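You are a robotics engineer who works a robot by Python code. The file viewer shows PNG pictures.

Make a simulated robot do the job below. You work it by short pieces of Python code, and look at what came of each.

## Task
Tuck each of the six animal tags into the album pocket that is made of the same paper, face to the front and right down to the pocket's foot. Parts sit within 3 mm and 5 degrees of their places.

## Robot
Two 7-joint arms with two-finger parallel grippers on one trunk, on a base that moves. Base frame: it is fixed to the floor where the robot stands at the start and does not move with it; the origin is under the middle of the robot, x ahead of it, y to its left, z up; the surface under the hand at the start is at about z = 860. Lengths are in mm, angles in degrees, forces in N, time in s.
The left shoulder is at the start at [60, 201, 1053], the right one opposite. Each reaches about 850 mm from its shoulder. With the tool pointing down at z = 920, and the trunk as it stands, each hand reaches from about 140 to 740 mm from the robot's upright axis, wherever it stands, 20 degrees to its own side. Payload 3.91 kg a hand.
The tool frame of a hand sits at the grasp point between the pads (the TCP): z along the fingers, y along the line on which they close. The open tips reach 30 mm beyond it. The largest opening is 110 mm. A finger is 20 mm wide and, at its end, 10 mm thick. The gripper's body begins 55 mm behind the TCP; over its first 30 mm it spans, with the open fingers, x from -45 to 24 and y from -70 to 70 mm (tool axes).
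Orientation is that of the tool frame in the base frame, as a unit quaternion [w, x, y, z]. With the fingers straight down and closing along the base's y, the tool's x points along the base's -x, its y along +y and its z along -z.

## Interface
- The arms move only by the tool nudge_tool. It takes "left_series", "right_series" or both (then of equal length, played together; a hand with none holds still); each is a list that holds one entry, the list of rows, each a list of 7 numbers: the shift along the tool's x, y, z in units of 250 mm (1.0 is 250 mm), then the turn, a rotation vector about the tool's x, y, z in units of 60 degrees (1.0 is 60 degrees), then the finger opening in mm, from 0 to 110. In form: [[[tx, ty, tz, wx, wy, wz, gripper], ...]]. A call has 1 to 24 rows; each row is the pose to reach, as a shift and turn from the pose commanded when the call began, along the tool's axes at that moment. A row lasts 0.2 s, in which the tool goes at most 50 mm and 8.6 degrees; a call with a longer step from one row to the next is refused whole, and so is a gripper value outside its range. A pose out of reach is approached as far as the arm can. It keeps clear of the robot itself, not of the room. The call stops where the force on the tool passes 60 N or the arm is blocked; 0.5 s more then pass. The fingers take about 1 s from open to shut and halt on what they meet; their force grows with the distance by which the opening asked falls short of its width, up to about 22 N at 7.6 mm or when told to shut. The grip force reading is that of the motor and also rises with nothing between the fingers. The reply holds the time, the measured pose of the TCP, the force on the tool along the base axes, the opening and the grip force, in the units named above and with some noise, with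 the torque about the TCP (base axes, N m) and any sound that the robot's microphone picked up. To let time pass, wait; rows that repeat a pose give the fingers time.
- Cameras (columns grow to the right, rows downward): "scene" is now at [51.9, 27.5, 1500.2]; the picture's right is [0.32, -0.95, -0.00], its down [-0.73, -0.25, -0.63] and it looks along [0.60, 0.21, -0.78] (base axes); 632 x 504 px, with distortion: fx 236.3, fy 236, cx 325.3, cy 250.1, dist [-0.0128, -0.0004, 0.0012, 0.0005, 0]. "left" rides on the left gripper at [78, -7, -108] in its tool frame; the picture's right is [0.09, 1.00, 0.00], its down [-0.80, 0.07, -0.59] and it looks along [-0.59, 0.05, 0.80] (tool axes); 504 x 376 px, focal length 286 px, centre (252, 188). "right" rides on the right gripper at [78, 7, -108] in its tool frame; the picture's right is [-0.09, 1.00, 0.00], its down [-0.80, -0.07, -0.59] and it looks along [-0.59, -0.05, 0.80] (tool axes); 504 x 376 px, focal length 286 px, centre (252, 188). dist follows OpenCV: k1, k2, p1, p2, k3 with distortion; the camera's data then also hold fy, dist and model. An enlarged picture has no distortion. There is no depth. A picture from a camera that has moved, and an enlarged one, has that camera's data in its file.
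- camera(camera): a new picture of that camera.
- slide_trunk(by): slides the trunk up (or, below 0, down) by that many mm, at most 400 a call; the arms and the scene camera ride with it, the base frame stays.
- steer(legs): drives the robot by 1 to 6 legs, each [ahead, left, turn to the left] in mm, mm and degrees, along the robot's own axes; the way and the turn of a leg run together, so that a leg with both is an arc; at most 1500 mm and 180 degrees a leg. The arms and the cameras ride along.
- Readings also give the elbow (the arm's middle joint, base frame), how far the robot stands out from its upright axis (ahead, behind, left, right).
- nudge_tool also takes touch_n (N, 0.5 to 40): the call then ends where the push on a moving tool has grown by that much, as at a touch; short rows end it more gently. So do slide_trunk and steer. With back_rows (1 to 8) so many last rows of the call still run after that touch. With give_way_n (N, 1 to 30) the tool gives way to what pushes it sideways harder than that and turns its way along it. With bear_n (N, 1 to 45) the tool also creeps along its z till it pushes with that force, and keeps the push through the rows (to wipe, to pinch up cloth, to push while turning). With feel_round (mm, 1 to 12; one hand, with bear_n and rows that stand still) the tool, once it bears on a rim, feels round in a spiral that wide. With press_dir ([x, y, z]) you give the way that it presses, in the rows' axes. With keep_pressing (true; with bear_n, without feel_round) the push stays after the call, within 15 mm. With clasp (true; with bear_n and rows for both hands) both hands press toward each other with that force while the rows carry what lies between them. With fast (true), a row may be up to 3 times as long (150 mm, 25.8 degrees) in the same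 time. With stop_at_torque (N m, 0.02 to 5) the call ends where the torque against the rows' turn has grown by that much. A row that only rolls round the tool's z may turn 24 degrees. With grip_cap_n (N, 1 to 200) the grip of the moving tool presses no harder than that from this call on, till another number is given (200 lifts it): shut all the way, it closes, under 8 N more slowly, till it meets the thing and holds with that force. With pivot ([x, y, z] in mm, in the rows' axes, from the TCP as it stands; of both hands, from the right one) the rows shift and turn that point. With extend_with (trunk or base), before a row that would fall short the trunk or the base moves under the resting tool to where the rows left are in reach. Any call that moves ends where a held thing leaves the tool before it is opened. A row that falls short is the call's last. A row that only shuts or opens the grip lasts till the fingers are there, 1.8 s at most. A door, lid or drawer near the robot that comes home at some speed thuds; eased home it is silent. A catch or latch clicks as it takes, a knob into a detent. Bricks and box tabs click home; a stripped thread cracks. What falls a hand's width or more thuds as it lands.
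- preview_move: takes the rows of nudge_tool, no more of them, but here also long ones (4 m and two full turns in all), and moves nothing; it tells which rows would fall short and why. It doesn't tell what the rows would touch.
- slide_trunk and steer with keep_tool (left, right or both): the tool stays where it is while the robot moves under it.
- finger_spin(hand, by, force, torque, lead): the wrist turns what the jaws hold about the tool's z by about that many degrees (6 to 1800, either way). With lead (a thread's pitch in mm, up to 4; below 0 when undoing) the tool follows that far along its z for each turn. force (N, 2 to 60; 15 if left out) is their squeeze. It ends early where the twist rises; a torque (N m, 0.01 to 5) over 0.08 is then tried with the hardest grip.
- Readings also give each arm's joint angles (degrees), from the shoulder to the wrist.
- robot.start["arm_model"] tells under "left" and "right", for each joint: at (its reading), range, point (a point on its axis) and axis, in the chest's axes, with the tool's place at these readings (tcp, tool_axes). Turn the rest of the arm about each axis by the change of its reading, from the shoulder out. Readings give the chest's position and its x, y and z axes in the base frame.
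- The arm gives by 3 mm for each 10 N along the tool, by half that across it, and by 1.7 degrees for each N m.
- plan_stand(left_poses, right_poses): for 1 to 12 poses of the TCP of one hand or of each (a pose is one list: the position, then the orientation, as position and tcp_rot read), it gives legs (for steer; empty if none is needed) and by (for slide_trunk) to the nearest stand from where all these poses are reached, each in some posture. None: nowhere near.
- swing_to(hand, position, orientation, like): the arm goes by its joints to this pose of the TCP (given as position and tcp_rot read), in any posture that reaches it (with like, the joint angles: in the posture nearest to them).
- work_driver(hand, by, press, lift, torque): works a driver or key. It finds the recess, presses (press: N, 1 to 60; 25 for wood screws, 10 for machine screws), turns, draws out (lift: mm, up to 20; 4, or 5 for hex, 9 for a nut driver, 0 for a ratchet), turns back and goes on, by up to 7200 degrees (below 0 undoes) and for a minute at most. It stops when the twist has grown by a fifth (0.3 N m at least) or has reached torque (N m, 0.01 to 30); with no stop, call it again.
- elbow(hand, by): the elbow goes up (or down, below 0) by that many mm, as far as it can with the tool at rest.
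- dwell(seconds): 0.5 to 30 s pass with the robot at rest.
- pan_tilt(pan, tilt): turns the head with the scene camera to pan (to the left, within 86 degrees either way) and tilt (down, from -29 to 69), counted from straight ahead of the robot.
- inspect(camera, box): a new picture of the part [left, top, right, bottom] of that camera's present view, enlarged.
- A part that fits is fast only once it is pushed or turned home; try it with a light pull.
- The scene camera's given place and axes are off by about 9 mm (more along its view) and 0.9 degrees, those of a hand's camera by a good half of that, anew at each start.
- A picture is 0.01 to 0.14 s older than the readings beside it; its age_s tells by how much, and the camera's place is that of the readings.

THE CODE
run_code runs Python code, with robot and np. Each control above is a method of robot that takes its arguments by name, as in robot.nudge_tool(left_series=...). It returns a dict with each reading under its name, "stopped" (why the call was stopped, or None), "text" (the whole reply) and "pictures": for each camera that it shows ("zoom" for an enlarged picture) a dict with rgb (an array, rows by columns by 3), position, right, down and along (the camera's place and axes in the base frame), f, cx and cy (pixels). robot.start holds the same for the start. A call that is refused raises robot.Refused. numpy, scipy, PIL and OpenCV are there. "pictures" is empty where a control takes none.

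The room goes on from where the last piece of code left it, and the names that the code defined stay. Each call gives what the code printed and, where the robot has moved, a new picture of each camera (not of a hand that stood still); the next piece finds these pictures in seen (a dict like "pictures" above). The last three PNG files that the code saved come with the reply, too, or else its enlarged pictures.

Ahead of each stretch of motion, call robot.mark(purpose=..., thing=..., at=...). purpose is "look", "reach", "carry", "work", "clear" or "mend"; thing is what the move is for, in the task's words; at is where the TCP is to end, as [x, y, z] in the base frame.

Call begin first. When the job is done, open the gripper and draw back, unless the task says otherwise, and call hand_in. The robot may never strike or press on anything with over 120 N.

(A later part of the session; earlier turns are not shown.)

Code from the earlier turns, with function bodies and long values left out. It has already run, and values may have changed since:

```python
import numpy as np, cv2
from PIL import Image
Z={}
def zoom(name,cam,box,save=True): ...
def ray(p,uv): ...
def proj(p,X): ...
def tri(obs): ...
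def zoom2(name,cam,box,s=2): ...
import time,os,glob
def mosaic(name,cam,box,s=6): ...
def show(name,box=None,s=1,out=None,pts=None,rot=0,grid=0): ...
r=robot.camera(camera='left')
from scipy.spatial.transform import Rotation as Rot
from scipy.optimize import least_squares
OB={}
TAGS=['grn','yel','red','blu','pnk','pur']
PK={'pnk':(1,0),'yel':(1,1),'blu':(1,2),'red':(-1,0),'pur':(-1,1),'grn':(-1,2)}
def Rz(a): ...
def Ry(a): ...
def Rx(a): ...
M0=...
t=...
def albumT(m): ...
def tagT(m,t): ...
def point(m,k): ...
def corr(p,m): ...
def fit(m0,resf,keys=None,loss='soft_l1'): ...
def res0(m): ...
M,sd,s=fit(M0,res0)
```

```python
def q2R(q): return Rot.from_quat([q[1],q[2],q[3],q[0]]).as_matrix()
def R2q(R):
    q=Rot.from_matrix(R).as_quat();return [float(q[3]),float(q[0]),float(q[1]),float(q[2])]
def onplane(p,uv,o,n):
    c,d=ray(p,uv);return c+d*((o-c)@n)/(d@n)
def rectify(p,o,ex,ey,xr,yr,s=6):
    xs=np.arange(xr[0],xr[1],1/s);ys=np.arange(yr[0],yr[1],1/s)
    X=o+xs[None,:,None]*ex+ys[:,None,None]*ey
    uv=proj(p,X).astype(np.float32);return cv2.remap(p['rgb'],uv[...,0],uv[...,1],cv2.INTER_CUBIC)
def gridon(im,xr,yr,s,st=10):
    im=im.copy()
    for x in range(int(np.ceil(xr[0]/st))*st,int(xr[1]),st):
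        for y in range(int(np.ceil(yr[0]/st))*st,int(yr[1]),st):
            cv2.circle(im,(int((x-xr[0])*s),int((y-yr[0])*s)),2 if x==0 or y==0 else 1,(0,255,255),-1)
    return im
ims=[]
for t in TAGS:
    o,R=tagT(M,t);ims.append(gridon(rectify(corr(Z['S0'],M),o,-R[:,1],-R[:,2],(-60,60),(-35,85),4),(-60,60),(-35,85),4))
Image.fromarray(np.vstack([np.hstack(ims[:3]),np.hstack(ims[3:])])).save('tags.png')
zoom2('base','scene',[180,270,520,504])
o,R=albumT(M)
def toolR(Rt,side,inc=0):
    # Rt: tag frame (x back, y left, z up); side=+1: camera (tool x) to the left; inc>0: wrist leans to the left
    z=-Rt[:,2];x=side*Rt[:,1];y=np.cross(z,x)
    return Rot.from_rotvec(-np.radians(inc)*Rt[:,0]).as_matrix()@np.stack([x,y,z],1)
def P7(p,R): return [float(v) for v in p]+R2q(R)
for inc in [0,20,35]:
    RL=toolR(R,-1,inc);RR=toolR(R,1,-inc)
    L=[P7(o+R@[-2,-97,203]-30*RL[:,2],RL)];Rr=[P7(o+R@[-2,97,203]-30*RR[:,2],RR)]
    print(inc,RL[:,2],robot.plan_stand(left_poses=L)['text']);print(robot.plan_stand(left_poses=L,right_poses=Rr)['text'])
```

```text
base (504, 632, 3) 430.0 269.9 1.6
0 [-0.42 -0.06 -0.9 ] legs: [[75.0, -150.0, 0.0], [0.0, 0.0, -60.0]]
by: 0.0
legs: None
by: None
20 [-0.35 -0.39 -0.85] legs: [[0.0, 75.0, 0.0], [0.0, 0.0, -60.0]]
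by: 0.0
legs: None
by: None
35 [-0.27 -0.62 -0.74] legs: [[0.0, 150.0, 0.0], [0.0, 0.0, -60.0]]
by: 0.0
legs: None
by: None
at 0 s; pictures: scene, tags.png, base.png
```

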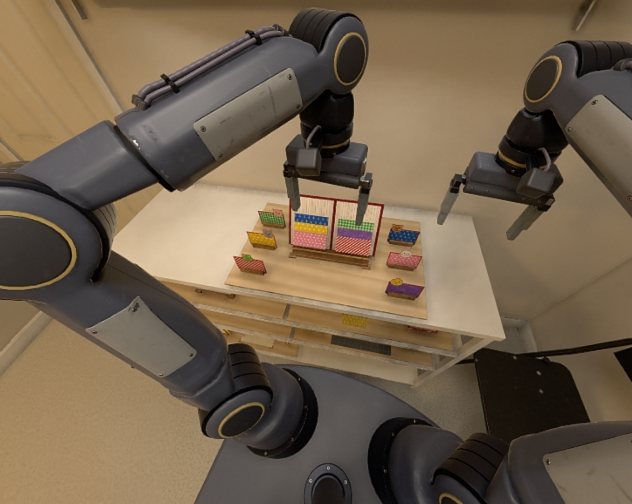

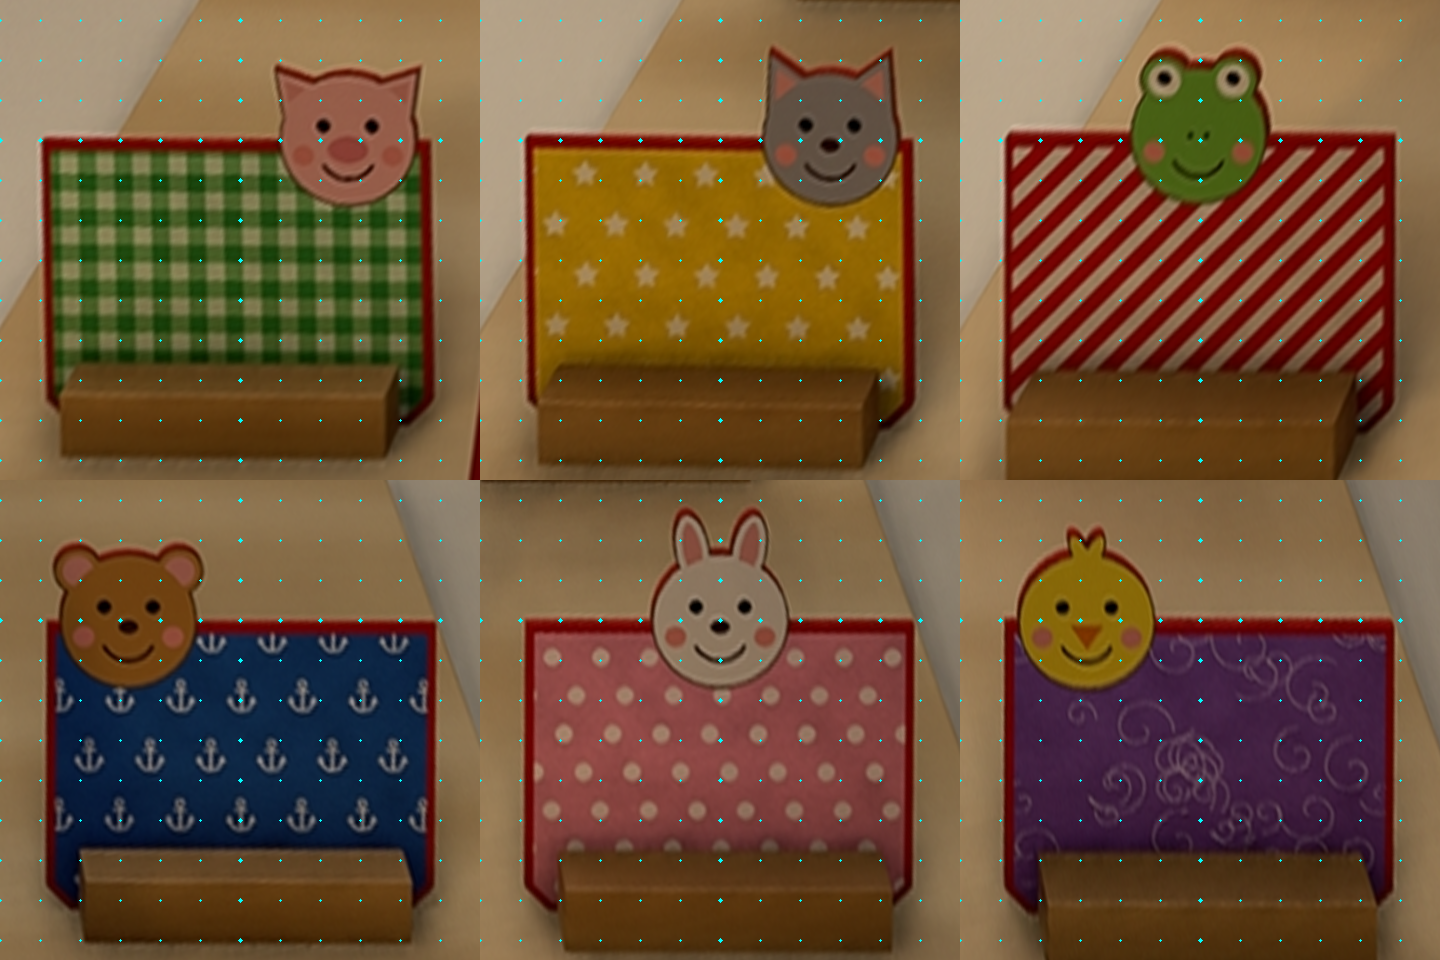

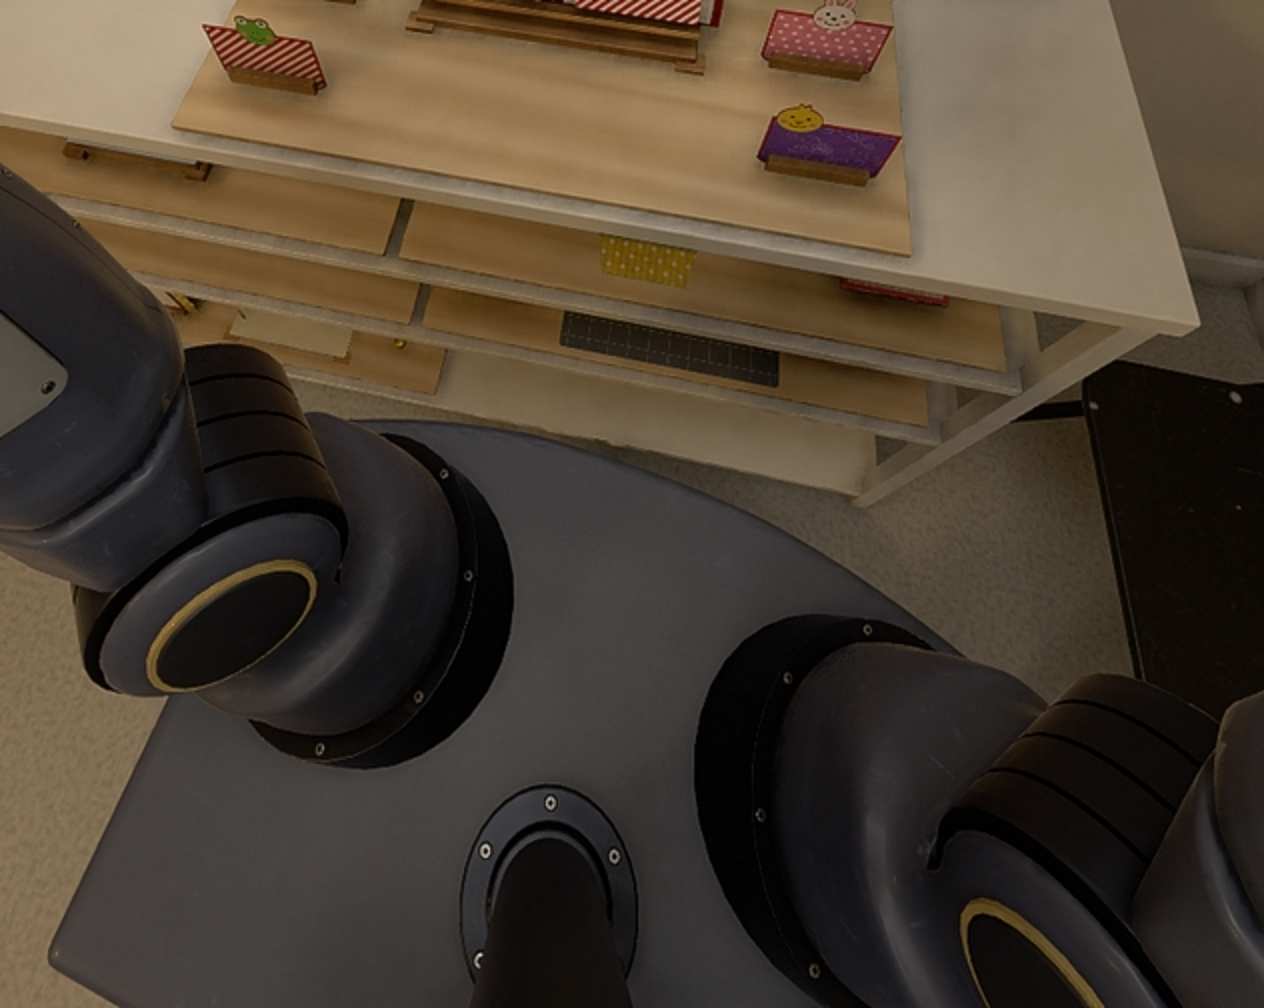

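```python
AM=robot.start['arm_model']
def fk(hand,q,full=False):
    a=AM[hand];R=np.eye(3);t=np.zeros(3);pts=[];axs=[]
    for i in range(7):
        p=np.array(a['point'][i]);ax=np.array(a['axis'][i]);ax=ax/np.linalg.norm(ax)
        pts.append(R@p+t);axs.append(R@ax)
        th=np.radians(q[i]-a['at'][i]);K=np.array([[0,-ax[2],ax[1]],[ax[2],0,-ax[0]],[-ax[1],ax[0],0]]);Ri=np.eye(3)+np.sin(th)*K+(1-np.cos(th))*K@K
        t=t+R@(p-Ri@p);R=R@Ri
    P=R@np.array(a['tcp'])+t;RR=R@np.array(a['tool_axes']).T
    return (P,RR,np.array(pts),np.array(axs)) if full else (P,RR)
def ik(hand,P,R,q0,chest,wm=1.0):
    co,cR=chest;Pl=cR.T@(P-co);Rl=cR.T@R;rg=np.array(AM[hand]['range'])
    def f(q):
        p,r=fk(hand,q);mg=np.minimum(q-rg[:,0],rg[:,1]-q)
        return np.r_[p-Pl,Rot.from_matrix(Rl.T@r).as_rotvec()*300,0.004*(q-q0),wm*0.03*np.maximum(0,20-mg)]
    s=least_squares(f,np.clip(q0,rg[:,0]+.1,rg[:,1]-.1),bounds=(rg[:,0],rg[:,1]),max_nfev=60)
    return s.x,np.linalg.norm(s.fun[:6]),np.minimum(s.x-rg[:,0],rg[:,1]-s.x).min()
pb=corr(dict(Z['base'],cam='scene'),M);B=Rz(8);oA=albumT(M)[0];l0=(B.T@oA)[1]
for n,uv,z in [('leg foot',(430,253),0),('table corner',(599,162),853),('plate',(541,190),10),('chest',(340,240),900)]:
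    X=onplane(pb,uv,np.array([0,0,z]),np.array([0,0,1.]));print(n,X,B.T@X-[0,l0,0])
HEAD={'grn':-27.5,'yel':-27.5,'red':0,'blu':27.5,'pnk':0,'pur':27.5}
def poses(m,t,side=1,inc=0):
    o,R=tagT(m,t);Rp=toolR(Rz(m['ayaw']),side,inc);pick=(o+R@[0.7,HEAD[t],5]-30*Rp[:,2],Rp)
    o,R=albumT(m);s,i=PK[t];Rt=R@Ry(-(3 if i==2 else 7));Ri=toolR(Rt,side,inc)
    bot=o+R@[-(2-i)*m['lay']-1,s*m['po'],m['h1']+i*m['pitch']+10]
    return pick,(bot+Rt@[0,HEAD[t],78]-30*Ri[:,2],Ri)
qL=np.array(robot.start['left_joint angles'])
allp=[P7(*p) for t in TAGS for p in poses(M,t)]
print(robot.plan_stand(left_poses=allp)['text'])
for a,l,h in [(45,-50,-22),(45,0,-35),(70,-80,-12),(30,50,-45)]:
    ch=(B@[a,l+l0,1140],Rz(h));print('stand',a,l,h,ch[0])
    for t in TAGS:
        out=[]
        for p,R in poses(M,t):
            q,e,mg=ik('left',p,R,qL+[0,0,0,0,0,0,-70],ch);out.append(f'{np.round(q).astype(int)} e{e:.1f} m{mg:.0f}')
        print(' ',t,*out)
```

```text
leg foot [ 416.1  -351.39    0.  ] [ 363.14 -509.44    0.  ]
table corner [ 408.92 -363.41  853.  ] [ 354.36 -520.35  853.  ]
plate [ 717.07 -675.54   10.  ] [ 616.08 -872.32   10.  ]
chest [171.95 -16.76 900.  ] [ 167.95 -144.09  900.  ]
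legs: [[0.0, 75.0, 0.0], [0.0, 0.0, -60.0]]
by: 0.0
stand 45 -50 -22 [  37.11   59.3  1140.  ]
  grn [ 33  30 -12  90 -12  47 -96] e0.0 m62 [  1  46  -5  57  -6  96 -62] e0.0 m19
  yel [ 27  18 -22 113 -12  36 -99] e0.0 m39 [ 10  30 -11  79 -10  83 -75] e0.0 m32
  red [  26    6  -35  130  -14   28 -109] e0.0 m22 [  1  38  -6  77  -8  80 -62] e0.0 m35
  blu [ -8  56  -5  68 -18  60 -45] e0.0 m55 [ 17  32 -11  68 -10  93 -83] e0.0 m22
  pnk [-19  50  -6  86 -19  51 -32] e0.0 m64 [ 13  29 -13  85 -10  78 -78] e0.0 m37
  pur [-30  43  -8 108 -20  40 -20] e0.0 m44 [  3  36  -7  74  -9  84 -65] e0.0 m31
stand 45 0 -35 [  30.15  108.81 1140.  ]
  grn [ 41  24 -18  98  -6  43 -99] e0.0 m54 [  9  38  -8  64  -4  93 -60] e0.0 m22
  yel [  24   14  -40  120   -2   32 -107] e0.0 m32 [ 15  23 -18  86  -6  80 -75] e0.0 m35
  red [-22 -22 -85 136 -53  38 -72] e0.0 m16 [  7  32 -12  83  -5  76 -61] e0.0 m39
  blu [ -1  50  -8  73 -16  57 -43] e0.0 m58 [ 21  25 -21  76  -5  90 -84] e0.0 m25
  pnk [-13  46 -10  89 -17  49 -30] e0.0 m63 [ 17  22 -20  92  -7  74 -79] e0.0 m41
  pur [-25  40 -13 109 -18  39 -17] e0.0 m43 [  9  29 -13  81  -5  81 -65] e0.0 m34
stand 70 -80 -12 [  66.04   33.07 1140.  ]
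  grn [ 27  33  -8  89 -17  49 -93] e0.0 m63 [ -7  49  -3  57  -7  97 -62] e0.0 m18
  yel [ 24  20 -15 112 -18  37 -94] e0.0 m40 [  4  33  -7  78 -12  84 -74] e0.0 m31
  red [  23    9  -28  129  -18   29 -105] e0.0 m23 [ -5  41  -3  77 -10  80 -61] e0.0 m35
  blu [-16  59  -3  68 -20  60 -45] e0.0 m55 [ 10  36  -7  67 -13  94 -82] e0.0 m21
  pnk [-26  53  -3  87 -20  51 -32] e0.0 m64 [  7  32  -9  84 -13  78 -77] e0.0 m37
  pur [-36  45  -5 109 -21  40 -20] e0.0 m43 [ -3  39  -4  74 -11  85 -64] e0.0 m30
stand 30 50 -45 [   8.34  156.24 1140.  ]
  grn [  45   22  -23   99    0   42 -101] e0.0 m53 [ 16  36 -11  62  -1  93 -60] e0.0 m22
  yel [-49 -32 -97 121 -59  52 -54] e0.0 m31 [ 20  21 -22  85  -3  80 -76] e0.0 m35
  red [-18 -40 -77 138 -68  54 -55] e0.0 m14 [ 13  30 -15  82  -2  77 -61] e0.0 m38
  blu [  6  49 -10  70 -14  58 -43] e0.0 m57 [ 26  23 -26  77  -1  89 -85] e0.0 m26
  pnk [ -6  45 -12  86 -15  50 -30] e0.0 m65 [ 22  20 -24  91  -3  74 -79] e0.0 m41
  pur [-19  39 -15 106 -16  40 -17] e0.0 m46 [ 15  28 -16  79  -2  81 -65] e0.0 m34
at 0 s; pictures: scene
```

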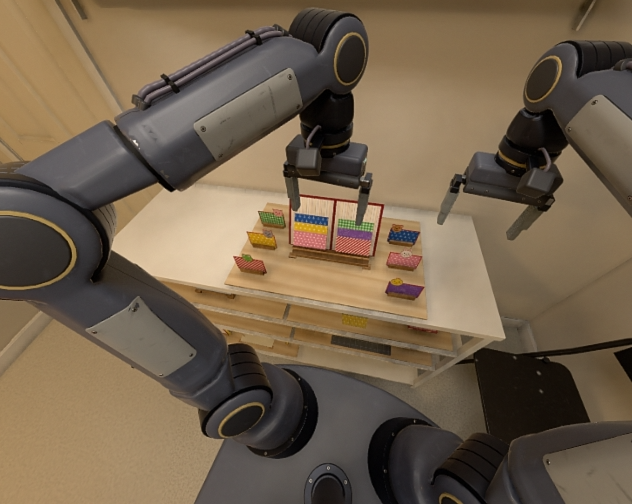

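```python
def askstand(x,y,h):
    R=Rz(h);c=np.array([x,y,1054.]);out=[]
    for hand,s in (('left',1),('right',-1)):
        L=[]
        for d in ([1,0,0],[0.3,s*0.954,0]):
            z=R@np.array(d,float);z/=np.linalg.norm(z);xx=np.array([0,0,1.]);yy=np.cross(z,xx)
            L.append(P7(c+R@[60,s*201,60]+z*800,np.stack([xx,yy,z],1)))
        out.append(L)
    return robot.plan_stand(left_poses=out[0],right_poses=out[1])['text'].replace('\n',' ')
for x,y,h in [(0,0,0),(40,0,0),(75,0,0),(150,0,0),(0,75,-30),(40,75,-30),(75,75,-30),(75,0,-30),(0,75,-45),(75,0,-60),(75,75,-60),(0,225,-30)]:
    print(x,y,h,askstand(x,y,h))
```

```text
0 0 0 legs: [] by: 0.0
40 0 0 legs: None by: None
75 0 0 legs: None by: None
150 0 0 legs: None by: None
0 75 -30 legs: [[0.0, 75.0, 0.0], [0.0, 0.0, -30.0]] by: 0.0
40 75 -30 legs: None by: None
75 75 -30 legs: None by: None
75 0 -30 legs: None by: None
0 75 -45 legs: None by: None
75 0 -60 legs: None by: None
75 75 -60 legs: None by: None
0 225 -30 legs: [[0.0, 225.0, 0.0], [0.0, 0.0, -30.0]] by: 0.0
at 0 s; pictures: scene
```

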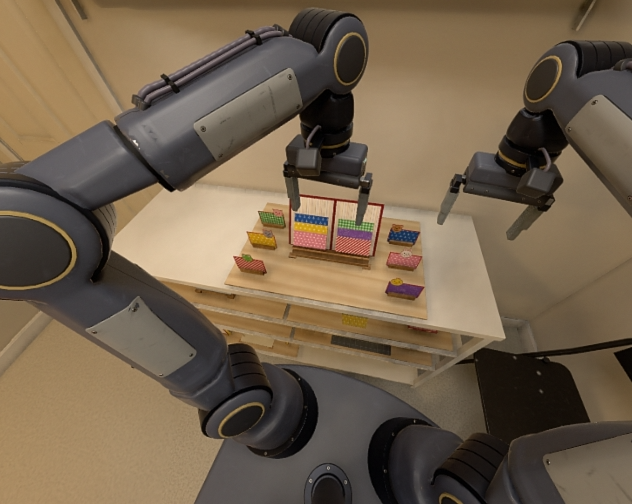

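```python
mosaic('L0f','left',[0,100,504,300],3)
LOG=[robot.start]
def brief(r):
    LOG.append(r)
    print('stopped:',r['stopped'],'|',' '.join(f"{k.replace('left_','')}={r[k]}" for k in ['clock','left_position','left_tcp_rot','left_ft_force','left_torque','left_width','left_finger_force','left_joint angles'] if k in r))
    known=('clock','left_','right_','trunk','robot x','stands','chest','head')
    ex=[l for l in r['text'].split('\n') if not l.startswith(known) or 'mean' in l]
    if ex: print('  ',ex)
    return r
pk=poses(M,'grn')[0]
robot.mark(purpose='reach',thing='green check pig tag',at=[float(v) for v in pk[0]])
r=brief(robot.steer(legs=[[8,68,-27]]));print(r['robot x, y, heading'],r['stands out'])
if not r['stopped']:
    r=brief(robot.slide_trunk(by=85))
    r=brief(robot.pan_tilt(pan=38,tilt=50));print(r['text'])
```

```text
stopped: None | clock=2.0 position=[398.8, 22.2, 1241.6] tcp_rot=[0.0, 0.232, 0.973, 0.0] ft_force=[0.2, -0.4, 0.4] torque=[0.01, 0.0, 0.02] width=110.1 finger_force=0.2 joint angles=[-35.5, 7.3, -1.0, 80.5, -16.7, 103.3, 32.2]
[23.8, 65.9, -26.7] [474.0, 287.0, 371.0, 310.0]
stopped: None | clock=3.6 position=[399.6, 20.6, 1326.9] tcp_rot=[-0.001, 0.232, 0.973, 0.0] ft_force=[0.5, -0.1, 0.2] torque=[0.0, -0.03, 0.0] width=110.1 finger_force=0.1 joint angles=[-35.1, 7.4, -0.6, 80.5, -16.8, 103.3, 32.2]
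stopped: None | clock=4.8 position=[399.4, 20.7, 1327.3] tcp_rot=[0.0, 0.232, 0.973, 0.0] ft_force=[-0.9, -0.1, 0.2] torque=[-0.01, 0.01, 0.01] width=110.1 finger_force=0.0 joint angles=[-35.1, 7.4, -0.6, 80.4, -16.8, 103.4, 32.2]
clock: 4.8
left_position: [399.4, 20.7, 1327.3]
left_tcp_rot: [0.0, 0.232, 0.973, 0.0]
left_ft_force: [-0.9, -0.1, 0.2]
left_torque: [-0.01, 0.01, 0.01]
left_width: 110.1
left_finger_force: 0.0
left_joint angles: [-35.1, 7.4, -0.6, 80.4, -16.8, 103.4, 32.2]
left_elbow: [241.5, 281.6, 1458.5]
right_position: [343.5, -246.6, 1307.9]
right_tcp_rot: [-0.001, 0.23, 0.973, 0.0]
right_ft_force: [0.4, 0.2, 0.3]
right_torque: [-0.03, 0.03, 0.01]
right_width: 110.1
right_finger_force: 0.1
right_joint angles: [-44.6, 18.3, -23.4, 71.4, -11.5, 99.1, 20.7]
right_elbow: [36.0, -213.1, 1462.9]
trunk travel left (down, up): [-582.0, 8.0]
robot x, y, heading: [23.7, 65.9, -26.7]
stands out: [474.0, 287.0, 371.0, 311.0]
chest position: [24.5, 62.8, 1138.0]
chest axes: [[0.8925, -0.4511, -0.0014], [0.4511, 0.8925, -0.0001], [0.0013, -0.0005, 1.0]]
head pan, tilt: [38.0, 49.9]
at 5 s; pictures: scene, right, left, 096_zoom.png, 097_zoom.png, 098_zoom.png
```

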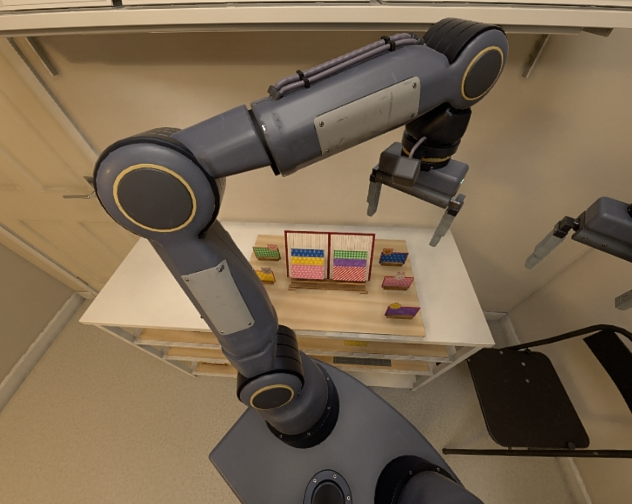

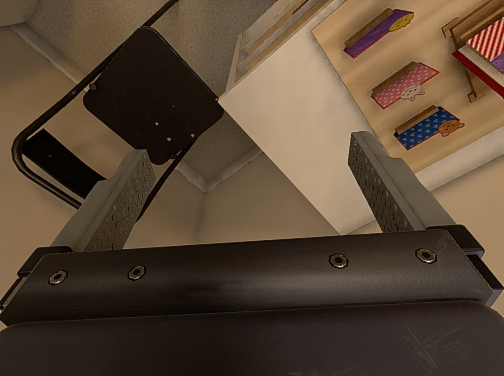

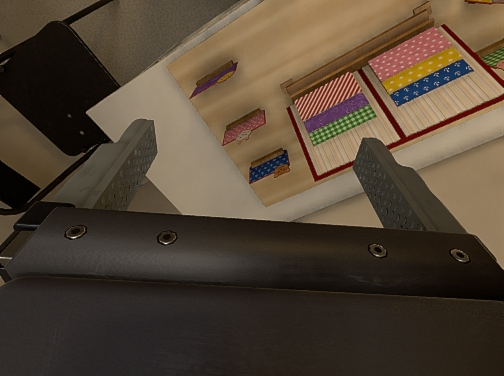

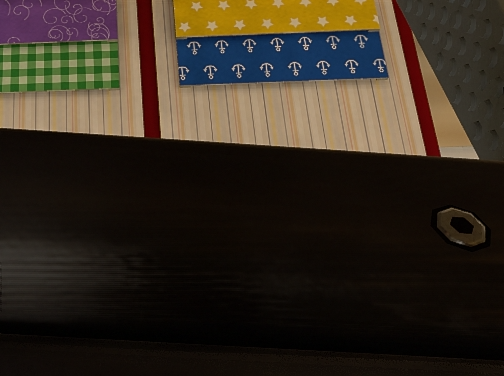

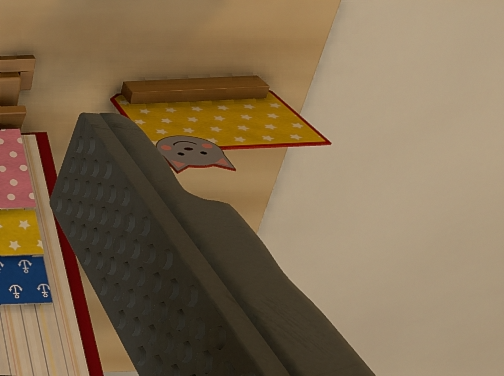

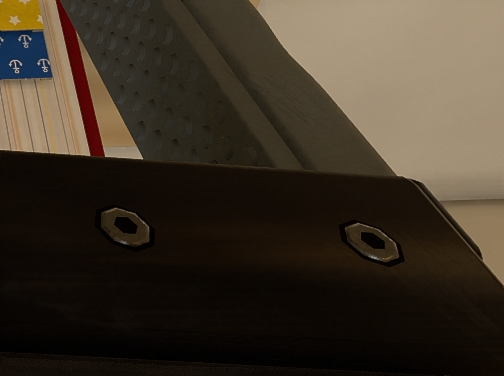

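```python
mosaic('S1','scene',[235,205,445,345]);mosaic('L1','left',[160,0,504,215]);mosaic('R1','right',[305,0,504,200])
p=corr(Z['S0'],M)
for uv in [(0,121),(432,178),(1018,243),(1345,283)]:
    print(B.T@onplane(p,uv,np.array([0,0,853.]),np.array([0,0,1.]))-[0,l0,0])
p=corr(dict(seen['scene'],cam='scene'),M)
print('wall foot',B.T@onplane(p,(497,318),np.zeros(3),np.array([0,0,1.]))-[0,l0,0])
for uv in [(52,72),(527,76),(300,30)]: print('shelf',B.T@onplane(p,uv,B@[850,0,0],B[:,0])-[0,l0,0])
KEYS=sorted(set(sum([list(o) for o in OB.values()],[])))
for n,s in (('S1',1),('L1',.75),('R1',1)): show(n,s=s,pts=proj(corr(Z[n],M),[point(M,k) for k in KEYS]))
for c,n in (('left','L1'),('right','R1')): print(seen[c]['position'],Z[n]['position'],seen[c]['along'],Z[n]['along'])
```

```text
[850.23 595.2  853.  ]
[843.79 248.4  853.  ]
[ 849.01 -176.31  853.  ]
[ 847.82 -395.8   853.  ]
wall foot [  849.62 -1178.25     0.  ]
shelf [ 850.    790.32 1409.91]
shelf [ 850.   -497.02 1409.73]
shelf [ 850.     83.9  1497.02]
[ 325.6   50.7 1435.8] [ 325.6   50.7 1435.8] [ 0.55 -0.22 -0.81] [ 0.55 -0.22 -0.81]
[ 277.6 -204.9 1417.1] [ 277.6 -204.9 1417.1] [ 0.5  -0.31 -0.81] [ 0.5  -0.31 -0.81]
at 5 s; pictures: S1.png, L1.png, R1.png
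```

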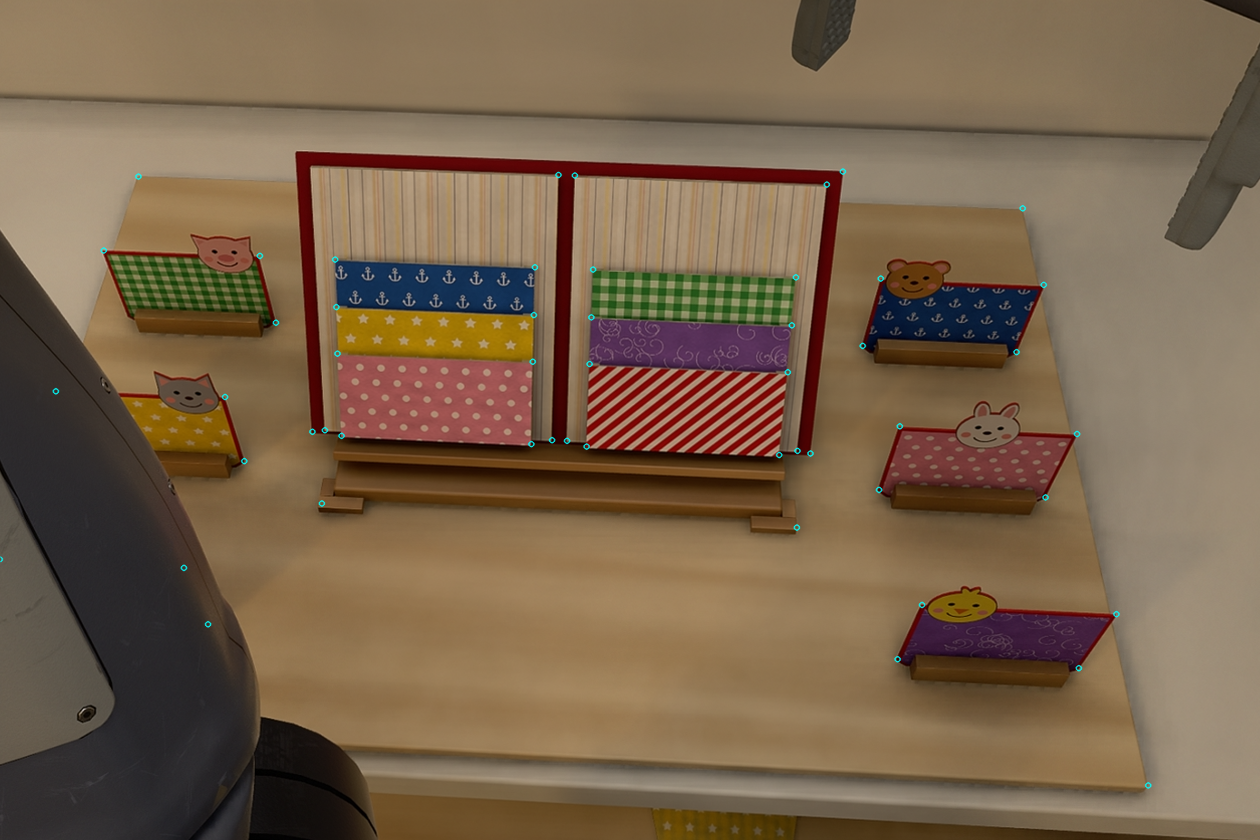

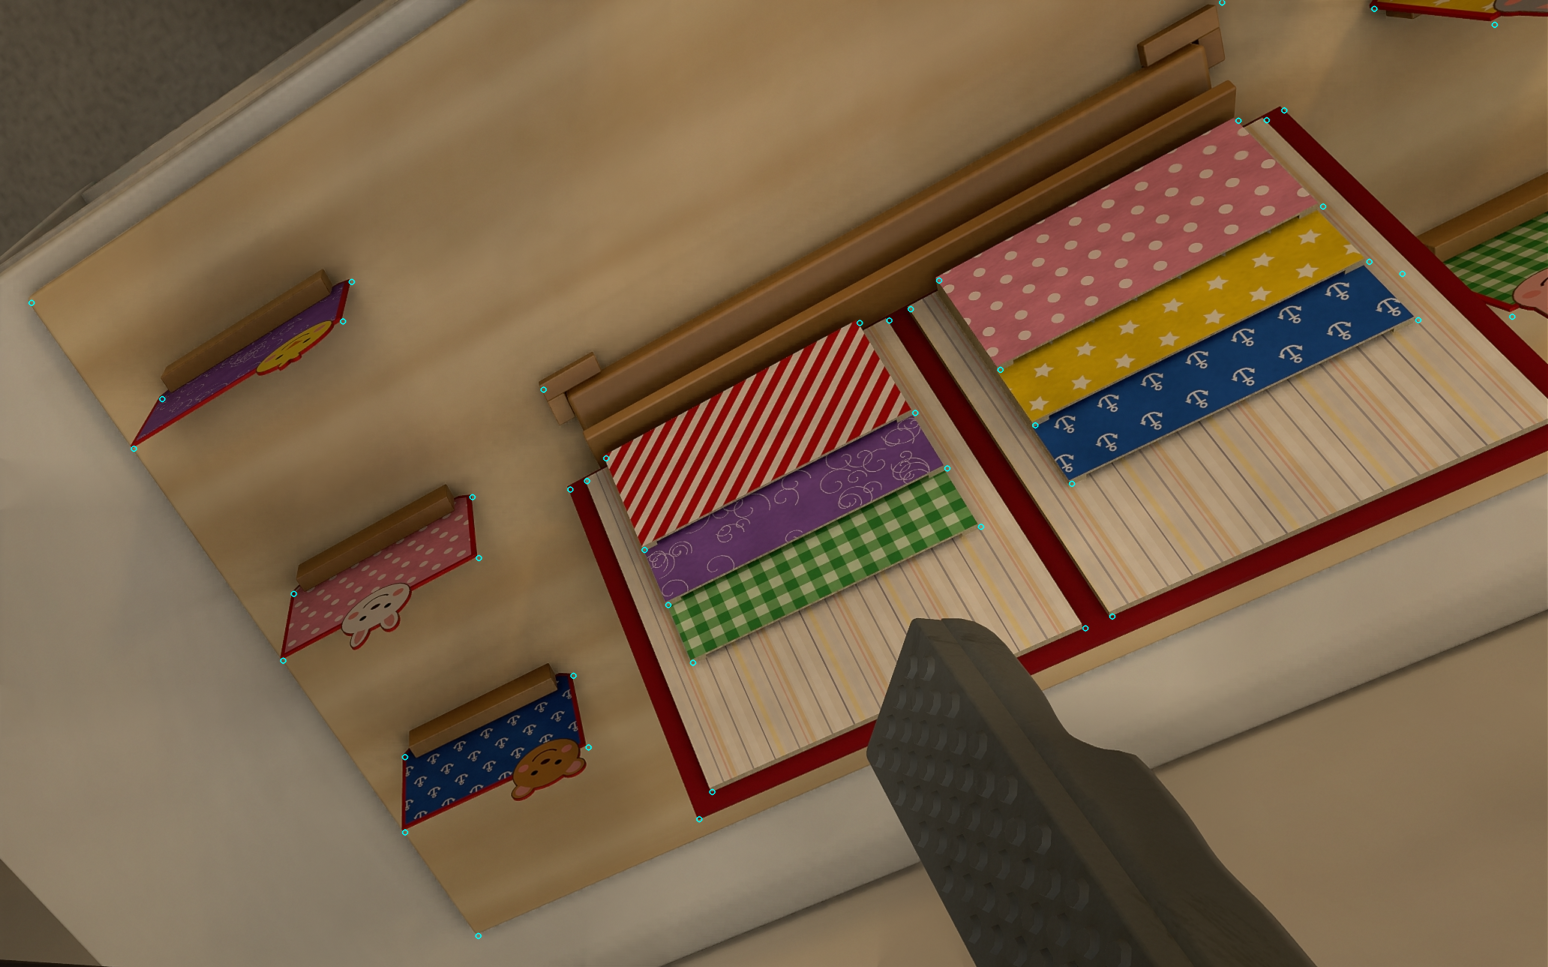

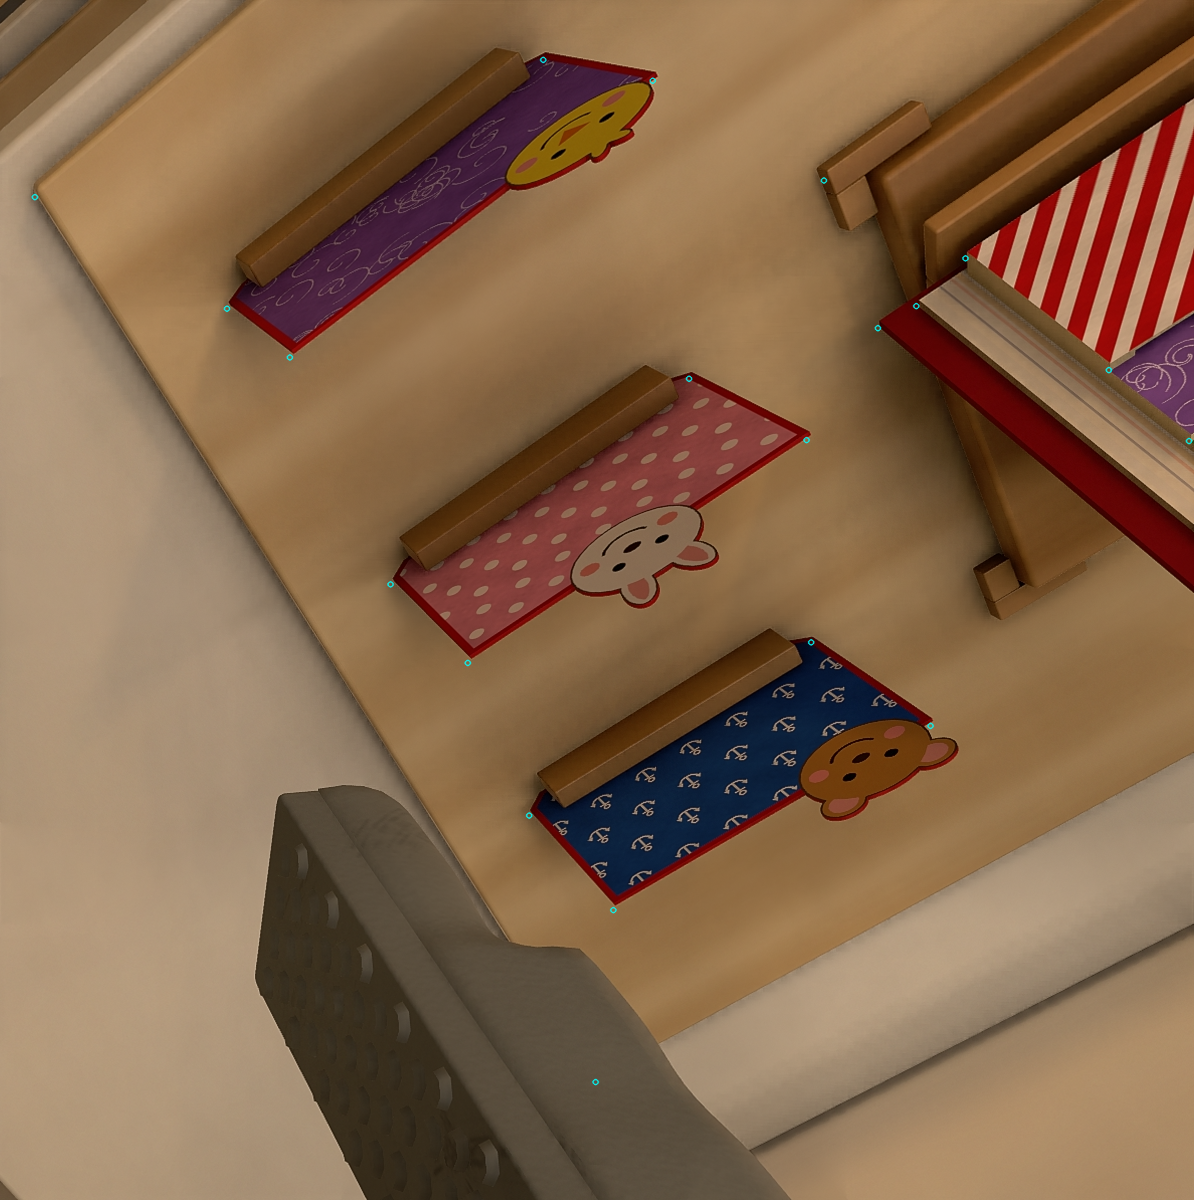

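```python
from scipy.ndimage import map_coordinates,gaussian_filter1d
FE={'grn':(1,0,0),'blu':(1,0,0),'pur':(0,1,0),'red':(0,1,0),'yel':(0,0,1),'pnk':(-.7,1.2,0),'G':(0,1,0),'-G':(0,-1,0)}
M.update(th=1.4,ct=2.5,chh=6.,wall=0.8)
def prism_edges(E,nm,o,R,poly,x0,x1,C,fe,which=None):
    # poly: (y,z) corners; silhouette edge = back edge where the side face is seen
    c=R.T@(C-o);n=len(poly);mid=np.mean(poly,0)
    for i in range(n):
        if which is not None and i not in which: continue
        a=np.array(poly[i],float);b=np.array(poly[(i+1)%n],float);nr=np.array([b[1]-a[1],a[0]-b[0]]);nr/=np.linalg.norm(nr)
        if nr@(a-mid)<0: nr=-nr
        sv=nr@(c[1:]-a)>0
        x=(x1 if sv else x0) if c[0]<x0 else (x0 if sv else x1)
        E[(nm,i)]=(o+R@np.r_[x,a],o+R@np.r_[x,b],R@np.r_[0,nr],fe)
def tagpoly(m):
    w,H,c,c2=m['W']/2,m['H'],m['ch'],m['chh']
    return [(w,0),(-w,0),(-w,-H+c),(-w+c2,-H),(w-c2,-H),(w,-H+c)]
def edges(m,C,tags=TAGS):
    E={};o,R=albumT(m)
    rect=lambda y0,y1,z0,z1:[(y1,z1),(y0,z1),(y0,z0),(y1,z0)]   # edges: top,right,bottom,left
    for t,(s,i) in PK.items():
        x=-(3-i)*m['lay'];zt=m['h1']+i*m['pitch']
        prism_edges(E,'P'+t,o,R,rect(s*m['po']-m['pw'],s*m['po']+m['pw'],0 if i==0 else zt-m['pitch']+2,zt),x,x,C,t,None if i==0 else (0,1,3))
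    prism_edges(E,'cov',o,R,rect(-m['cw'],m['cw'],m['cb'],m['cH']),m['cd'],m['cd']+m['ct'],C,'G',(0,1,3))
    prism_edges(E,'pgL',o,R,rect(m['pgi'],m['pgo'],m['pgb'],m['pgH']),0,m['cd'],C,'-G',(0,1,3))
    prism_edges(E,'pgR',o,R,rect(-m['pgo'],-m['pgi'],m['pgb'],m['pgH']),0,m['cd'],C,'-G',(0,1,3))
    for t in tags:
        o,R=tagT(m,t);prism_edges(E,t,o,R,tagpoly(m),0,m['th'],C,'G',(0,1,2,4,5))
    return E
def vcam(n,m):
    p=corr(Z[n],m);e=np.array([m.get(n+'_'+str(i),0.) for i in range(6)])
    R=np.stack([p['right'],p['down'],p['along']],1);R=Rot.from_matrix(R).as_matrix();R2=R@Rot.from_rotvec(np.radians(e[3:])).as_matrix()
    p.update(position=p['position']+R@e[:3],right=R2[:,0],down=R2[:,1],along=R2[:,2]);return p
def search(p,E,rad,thr=5,step=14,skip=None):
    im=p['rgb'];h,w=im.shape[:2];out={};ch={}
    for k,(a,b,nr,fe) in E.items():
        if min((a-p['position'])@p['along'],(b-p['position'])@p['along'])<30: continue
        ua,ub=proj(p,a),proj(p,b);L=np.linalg.norm(ub-ua)
        if L<8: continue
        d=(ub-ua)/L;nn=np.array([-d[1],d[0]])
        if nn@(proj(p,(a+b)/2+nr*.5)-proj(p,(a+b)/2))<0: nn=-nn
        if fe not in ch: ch[fe]=im.astype(np.float32)@np.array(FE[fe],np.float32)
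        N=int(np.clip(L/step,1,30));pts=[]
        for tt in (np.arange(N)+.5)/N:
            if skip and skip(k,tt): continue
            u=proj(p,a+(b-a)*tt)
            if not(rad+4<u[0]<w-rad-4 and rad+4<u[1]<h-rad-4): continue
            ss=np.arange(-rad-2,rad+2.01,.25);G=u+ss[:,None,None]*nn+np.arange(-3,4)[None,:,None]*d
            pr=map_coordinates(ch[fe],[G[...,1],G[...,0]],order=1).mean(1);g=gaussian_filter1d(pr,3.5,order=1,mode='nearest')*4
            j=np.argmax(g[8:-8])+8
            if g[j]>thr and 8<j<len(g)-9: pts.append(u+ss[j]*nn)
        if pts: out[k]=np.array(pts)
    return out
def skiphead(k,tt): return k[0] in TAGS and k[1]==0 and abs(48.4-96.8*tt-HEAD[k[0]])<22
def eres(p,E,obs):
    r=[]
    R=np.stack([p['right'],p['down'],p['along']],0)
    for k,u in obs.items():
        a,b=E[k][:2];l=np.cross(R@(a-p['position']),R@(b-p['position']));l/=np.hypot(l[0],l[1])
        r.append((u[:,0]-p['cx'])*l[0]+(u[:,1]-p['cy'])*l[1]+p['f']*l[2])
    return np.concatenate(r) if r else np.zeros(0)
EO={};VT={}
def lock(n,m,tags=TAGS,rads=(14,7,3),skip=skiphead):
    ks=[n+'_'+str(i) for i in range(6)];VT[n]=list(tags)
    for k in ks: m.setdefault(k,0.)
    for rad in rads:
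        p=vcam(n,m);E=edges(m,p['position'],tags);ob=search(p,E,rad,skip=skip)
        m2,_,s=fit(m,lambda q:np.r_[eres(vcam(n,q),E,ob),[q[k]/(3 if i<3 else .5) for i,k in enumerate(ks)]],ks,'cauchy');m.update(m2)
    EO[n]=ob;print(n,len(s.fun),'med',np.median(np.abs(s.fun)).round(2),np.array([m[k] for k in ks]))
def drawE(n,m,p=None,E=None,ob=None):
    p=p or vcam(n,m);im=p['rgb'].copy()
    for k,e in (E or edges(m,p['position'],VT.get(n,TAGS))).items():
        if min((e[0]-p['position'])@p['along'],(e[1]-p['position'])@p['along'])<30: continue
        a,b=proj(p,e[0]),proj(p,e[1]);cv2.line(im,tuple(int(v) for v in np.round(a*16)),tuple(int(v) for v in np.round(b*16)),(0,255,255),1,cv2.LINE_AA,4)
    for u in (ob or {}).values():
        for q in u: cv2.circle(im,tuple(int(v) for v in np.round(q)),2,(255,0,255),-1)
    return im
for n in ['S0','L0','R0','S1','L1','R1']: lock(n,M)
def resA(m):
    r=[]
    for n,ob in EO.items():
        p=vcam(n,m);e=eres(p,edges(m,p['position'],VT[n]),ob);r.append(np.sign(e)*np.sqrt(np.log1p(e**2))*0.7)
        r.append([m[n+'_'+str(i)]/(.7 if i<3 else .08) for i in range(6)])
    for c,(a,b) in {'S':(7,.6),'L':(3.5,.35),'R':(3.5,.35)}.items(): r.append([m[c+str(i)]/(a if i<3 else b) for i in range(6)])
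    r.append([m[t+'lean']/2 for t in TAGS]+[(m['ct']-2.5)/1])
    return np.concatenate(r)
def bakeys(m): return [k for k in m if not(k.startswith('ft_') or k in('bx','by','bz','byaw','bw','bd','ch','chh','wall','pgb','cb'))]
for it in range(2):
    M,sd,s=fit(M,resA,bakeys(M),'linear')
    for n in list(EO): p=vcam(n,M);EO[n]=search(p,edges(M,p['position'],VT[n]),3,skip=skiphead)
def pm(): print(', '.join(f'{k}={M[k]:.2f}±{sd[k]:.2f}' for k in sd if '_' not in k));[print(n,np.array([M[n+'_'+str(i)] for i in range(6)])) for n in EO]
print(np.median(np.abs(s.fun)));pm()
show(drawE('L1',M,ob=EO['L1']),[500,100,2064,1200],s=1,out='o')
```

```text
S0 425 med 0.27 [ 0.38 -0.61  0.3  -0.02 -0.   -0.08]
L0 534 med 0.5 [-0.26 -0.01  0.23 -0.03  0.05  0.04]
R0 329 med 0.74 [ 0.83  2.19  0.46  0.23 -0.04 -0.11]
S1 374 med 0.33 [-0.69  0.05 -0.08  0.08  0.07 -0.08]
L1 544 med 0.52 [ 0.92  3.1   0.39  0.19  0.04 -0.04]
R1 167 med 0.35 [-0.67  1.98 -0.67 -0.07  0.02 -0.04]
0.02285953683364582
ax=523.07±2.73, ay=177.70±2.19, az=895.43±3.98, ayaw=8.00±0.22, tilt=24.97±0.12, pw=55.19±0.35, po=71.22±0.45, h1=53.29±0.35, pitch=28.15±0.18, lay=2.94±0.05, W=96.20±0.61, H=72.21±0.61, tz=937.05±3.78, cw=146.43±0.93, cd=3.10±0.14, cH=169.72±1.09, pgo=138.04±0.88, pgi=4.47±0.05, pgH=162.87±1.04, grnx=581.59±3.42, grny=423.98±3.40, grnyaw=8.05±0.39, grnlean=-0.95±0.50, yelx=478.69±2.91, yely=409.59±3.18, yelyaw=8.13±0.26, yellean=-0.00±0.23, redx=374.20±2.49, redy=394.80±2.99, redyaw=8.04±0.24, redlean=-0.12±0.20, blux=648.61±3.31, bluy=-42.69±2.23, bluyaw=7.93±0.27, blulean=-0.00±0.27, pnkx=544.45±2.72, pnky=-57.34±1.95, pnkyaw=7.98±0.23, pnklean=0.09±0.21, purx=438.71±2.19, pury=-72.22±1.73, puryaw=7.99±0.23, purlean=-1.13±0.16, S0=-2.71±1.82, S1=-0.38±2.23, S2=-9.14±2.42, S3=-0.25±0.12, S4=-0.28±0.16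, S5=0.14±0.18, L0=-2.52±1.64, L1=2.88±1.94, L2=1.68±2.15, L3=0.16±0.11, L4=-0.04±0.14, L5=-0.08±0.18, R0=1.88±1.71, R1=-4.09±2.00, R2=-0.38±2.25, R3=-0.02±0.11, R4=0.13±0.15, R5=0.07±0.18, th=1.16±0.16, ct=3.16±0.26
S0 [-0.02 -0.02  0.07 -0.   -0.01  0.  ]
L0 [-0.27  0.03 -0.06  0.01 -0.03 -0.03]
R0 [ 0.14 -0.13  0.11  0.04  0.03  0.  ]
S1 [-0.01  0.02 -0.16 -0.    0.    0.  ]
L1 [ 0.17  0.08  0.13 -0.01  0.03  0.03]
R1 [-0.06 -0.04 -0.13 -0.04 -0.02  0.  ]
at 5 s; pictures: o.png
```

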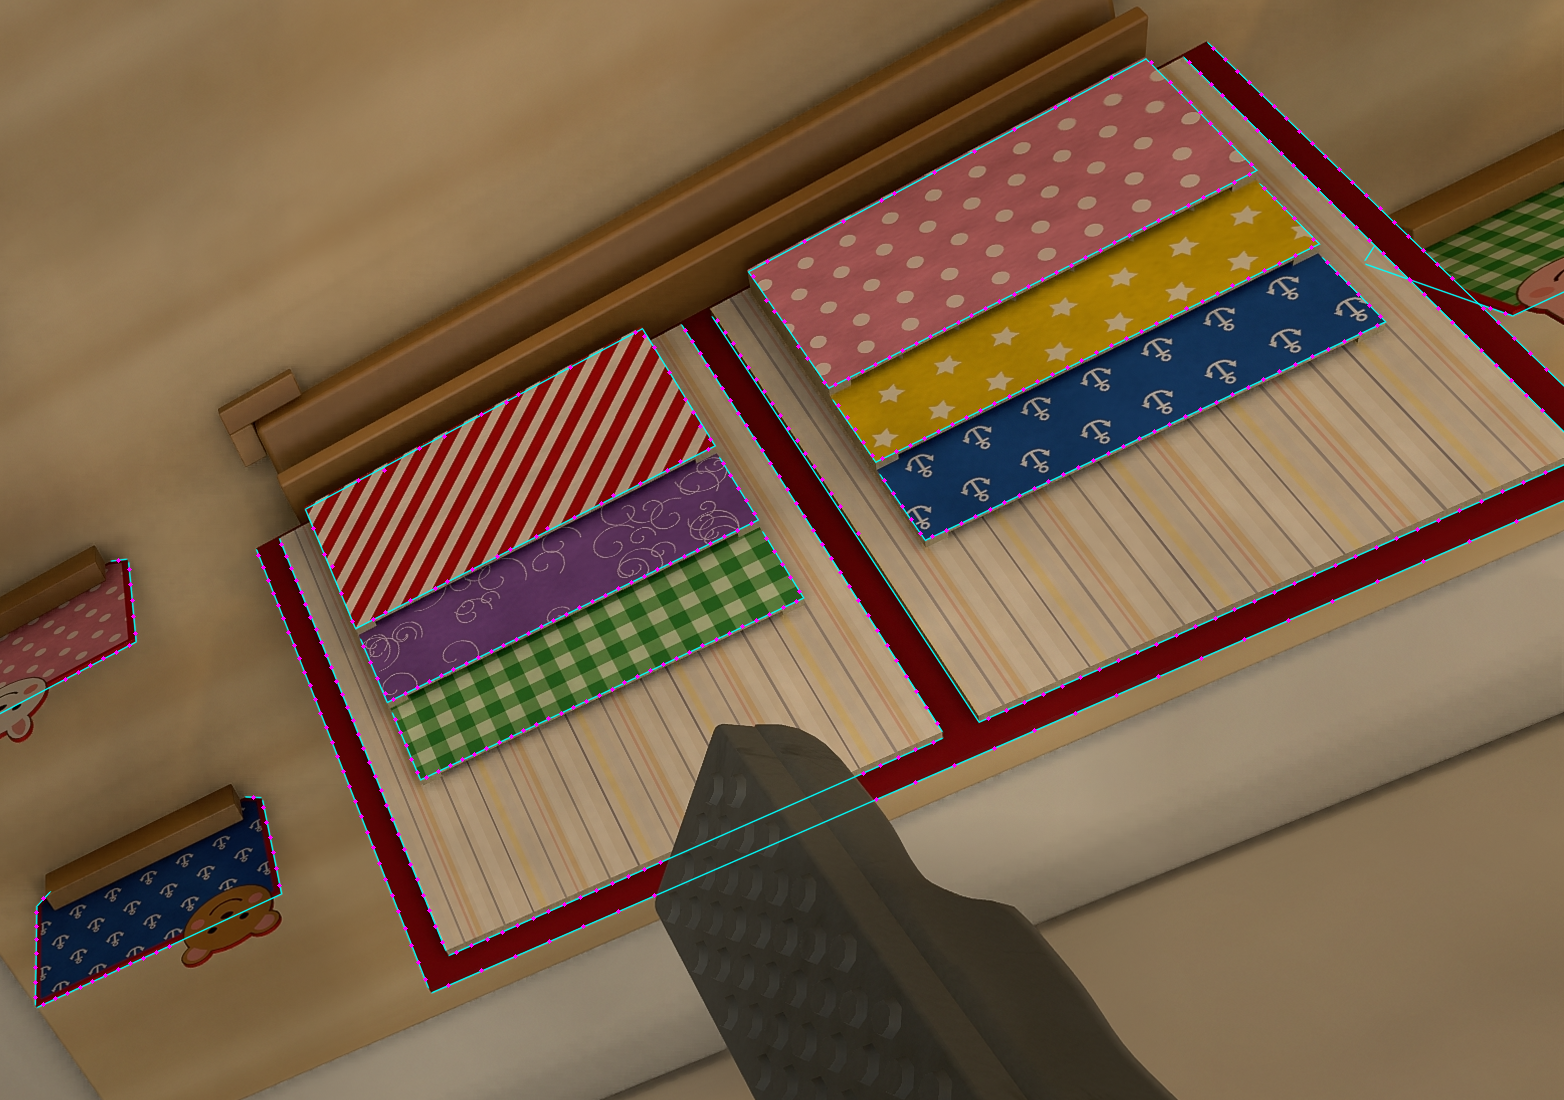

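```python
def search(p,E,rad,thr=5,step=14,skip=None):
    im=p['rgb'];h,w=im.shape[:2];out={};ch={}
    for k,(a,b,nr,fe) in E.items():
        if min((a-p['position'])@p['along'],(b-p['position'])@p['along'])<30: continue
        ua,ub=proj(p,a),proj(p,b);L=np.linalg.norm(ub-ua)
        if L<8: continue
        d=(ub-ua)/L;nn=np.array([-d[1],d[0]])
        if nn@(proj(p,(a+b)/2+nr*.5)-proj(p,(a+b)/2))<0: nn=-nn
        if fe not in ch: ch[fe]=im.astype(np.float32)@np.array(FE[fe],np.float32)
        N=int(np.clip(L/step,1,30));pts=[]
        for tt in (np.arange(N)+.5)/N:
            if skip and skip(k,tt): continue
            u=proj(p,a+(b-a)*tt)
            if not(rad+4<u[0]<w-rad-4 and rad+4<u[1]<h-rad-4): continue
            ss=np.arange(-rad-2,rad+2.01,.25);G=u+ss[:,None,None]*nn+np.arange(-3,4)[None,:,None]*d
            pr=map_coordinates(ch[fe],[G[...,1],G[...,0]],order=1).mean(1);g=gaussian_filter1d(pr,3.5,order=1,mode='nearest')*4
            j=np.argmax(g[8:-8])+8
            if g[j]>thr and 8<j<len(g)-9: pts.append(u+(ss[j]+.125*(g[j-1]-g[j+1])/(g[j-1]-2*g[j]+g[j+1]-1e-9))*nn)
        if pts: out[k]=np.array(pts)
    return out
def ortho(R):
    u,_,v=np.linalg.svd(R);return u@v
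def camR(p): return ortho(np.stack([p['right'],p['down'],p['along']],1))
for n,r in (('L0',LOG[0]),('L1',LOG[-1]),('L1',LOG[-2])):
    Rt=q2R(r['left_tcp_rot']);print(Rt.T@(Z[n]['position']-r['left_position']),np.round(Rt.T@camR(Z[n]),4).T.tolist())
crops=[]
for n,c in (('L0',(560,632)),('L0',(585,828)),('L0',(1820,737)),('L0',(1757,913)),('L1',(1218,826)),('L1',(1157,1003))):
    crops.append(cv2.resize(np.clip(Z[n]['rgb'][c[1]-40:c[1]+40,c[0]-40:c[0]+40]*1.6,0,255).astype(np.uint8),None,fx=5,fy=5,interpolation=cv2.INTER_CUBIC))
Image.fromarray(np.vstack([np.hstack(crops[0::2]),np.hstack(crops[1::2])])).save('tips.png')
```

```text
[  78.62   -4.8  -107.54] [[0.0879, 0.9961, -0.0007], [-0.8002, 0.0702, -0.5956], [-0.5933, 0.0529, 0.8032]]
[  79.4    -6.53 -108.5 ] [[0.0882, 0.9961, 0.0004], [-0.8022, 0.0712, -0.5927], [-0.5905, 0.0519, 0.8054]]
[  79.83   -6.58 -108.74] [[0.0882, 0.9961, 0.0001], [-0.8011, 0.071, -0.5943], [-0.592, 0.0523, 0.8042]]
at 5 s; pictures: tips.png
```

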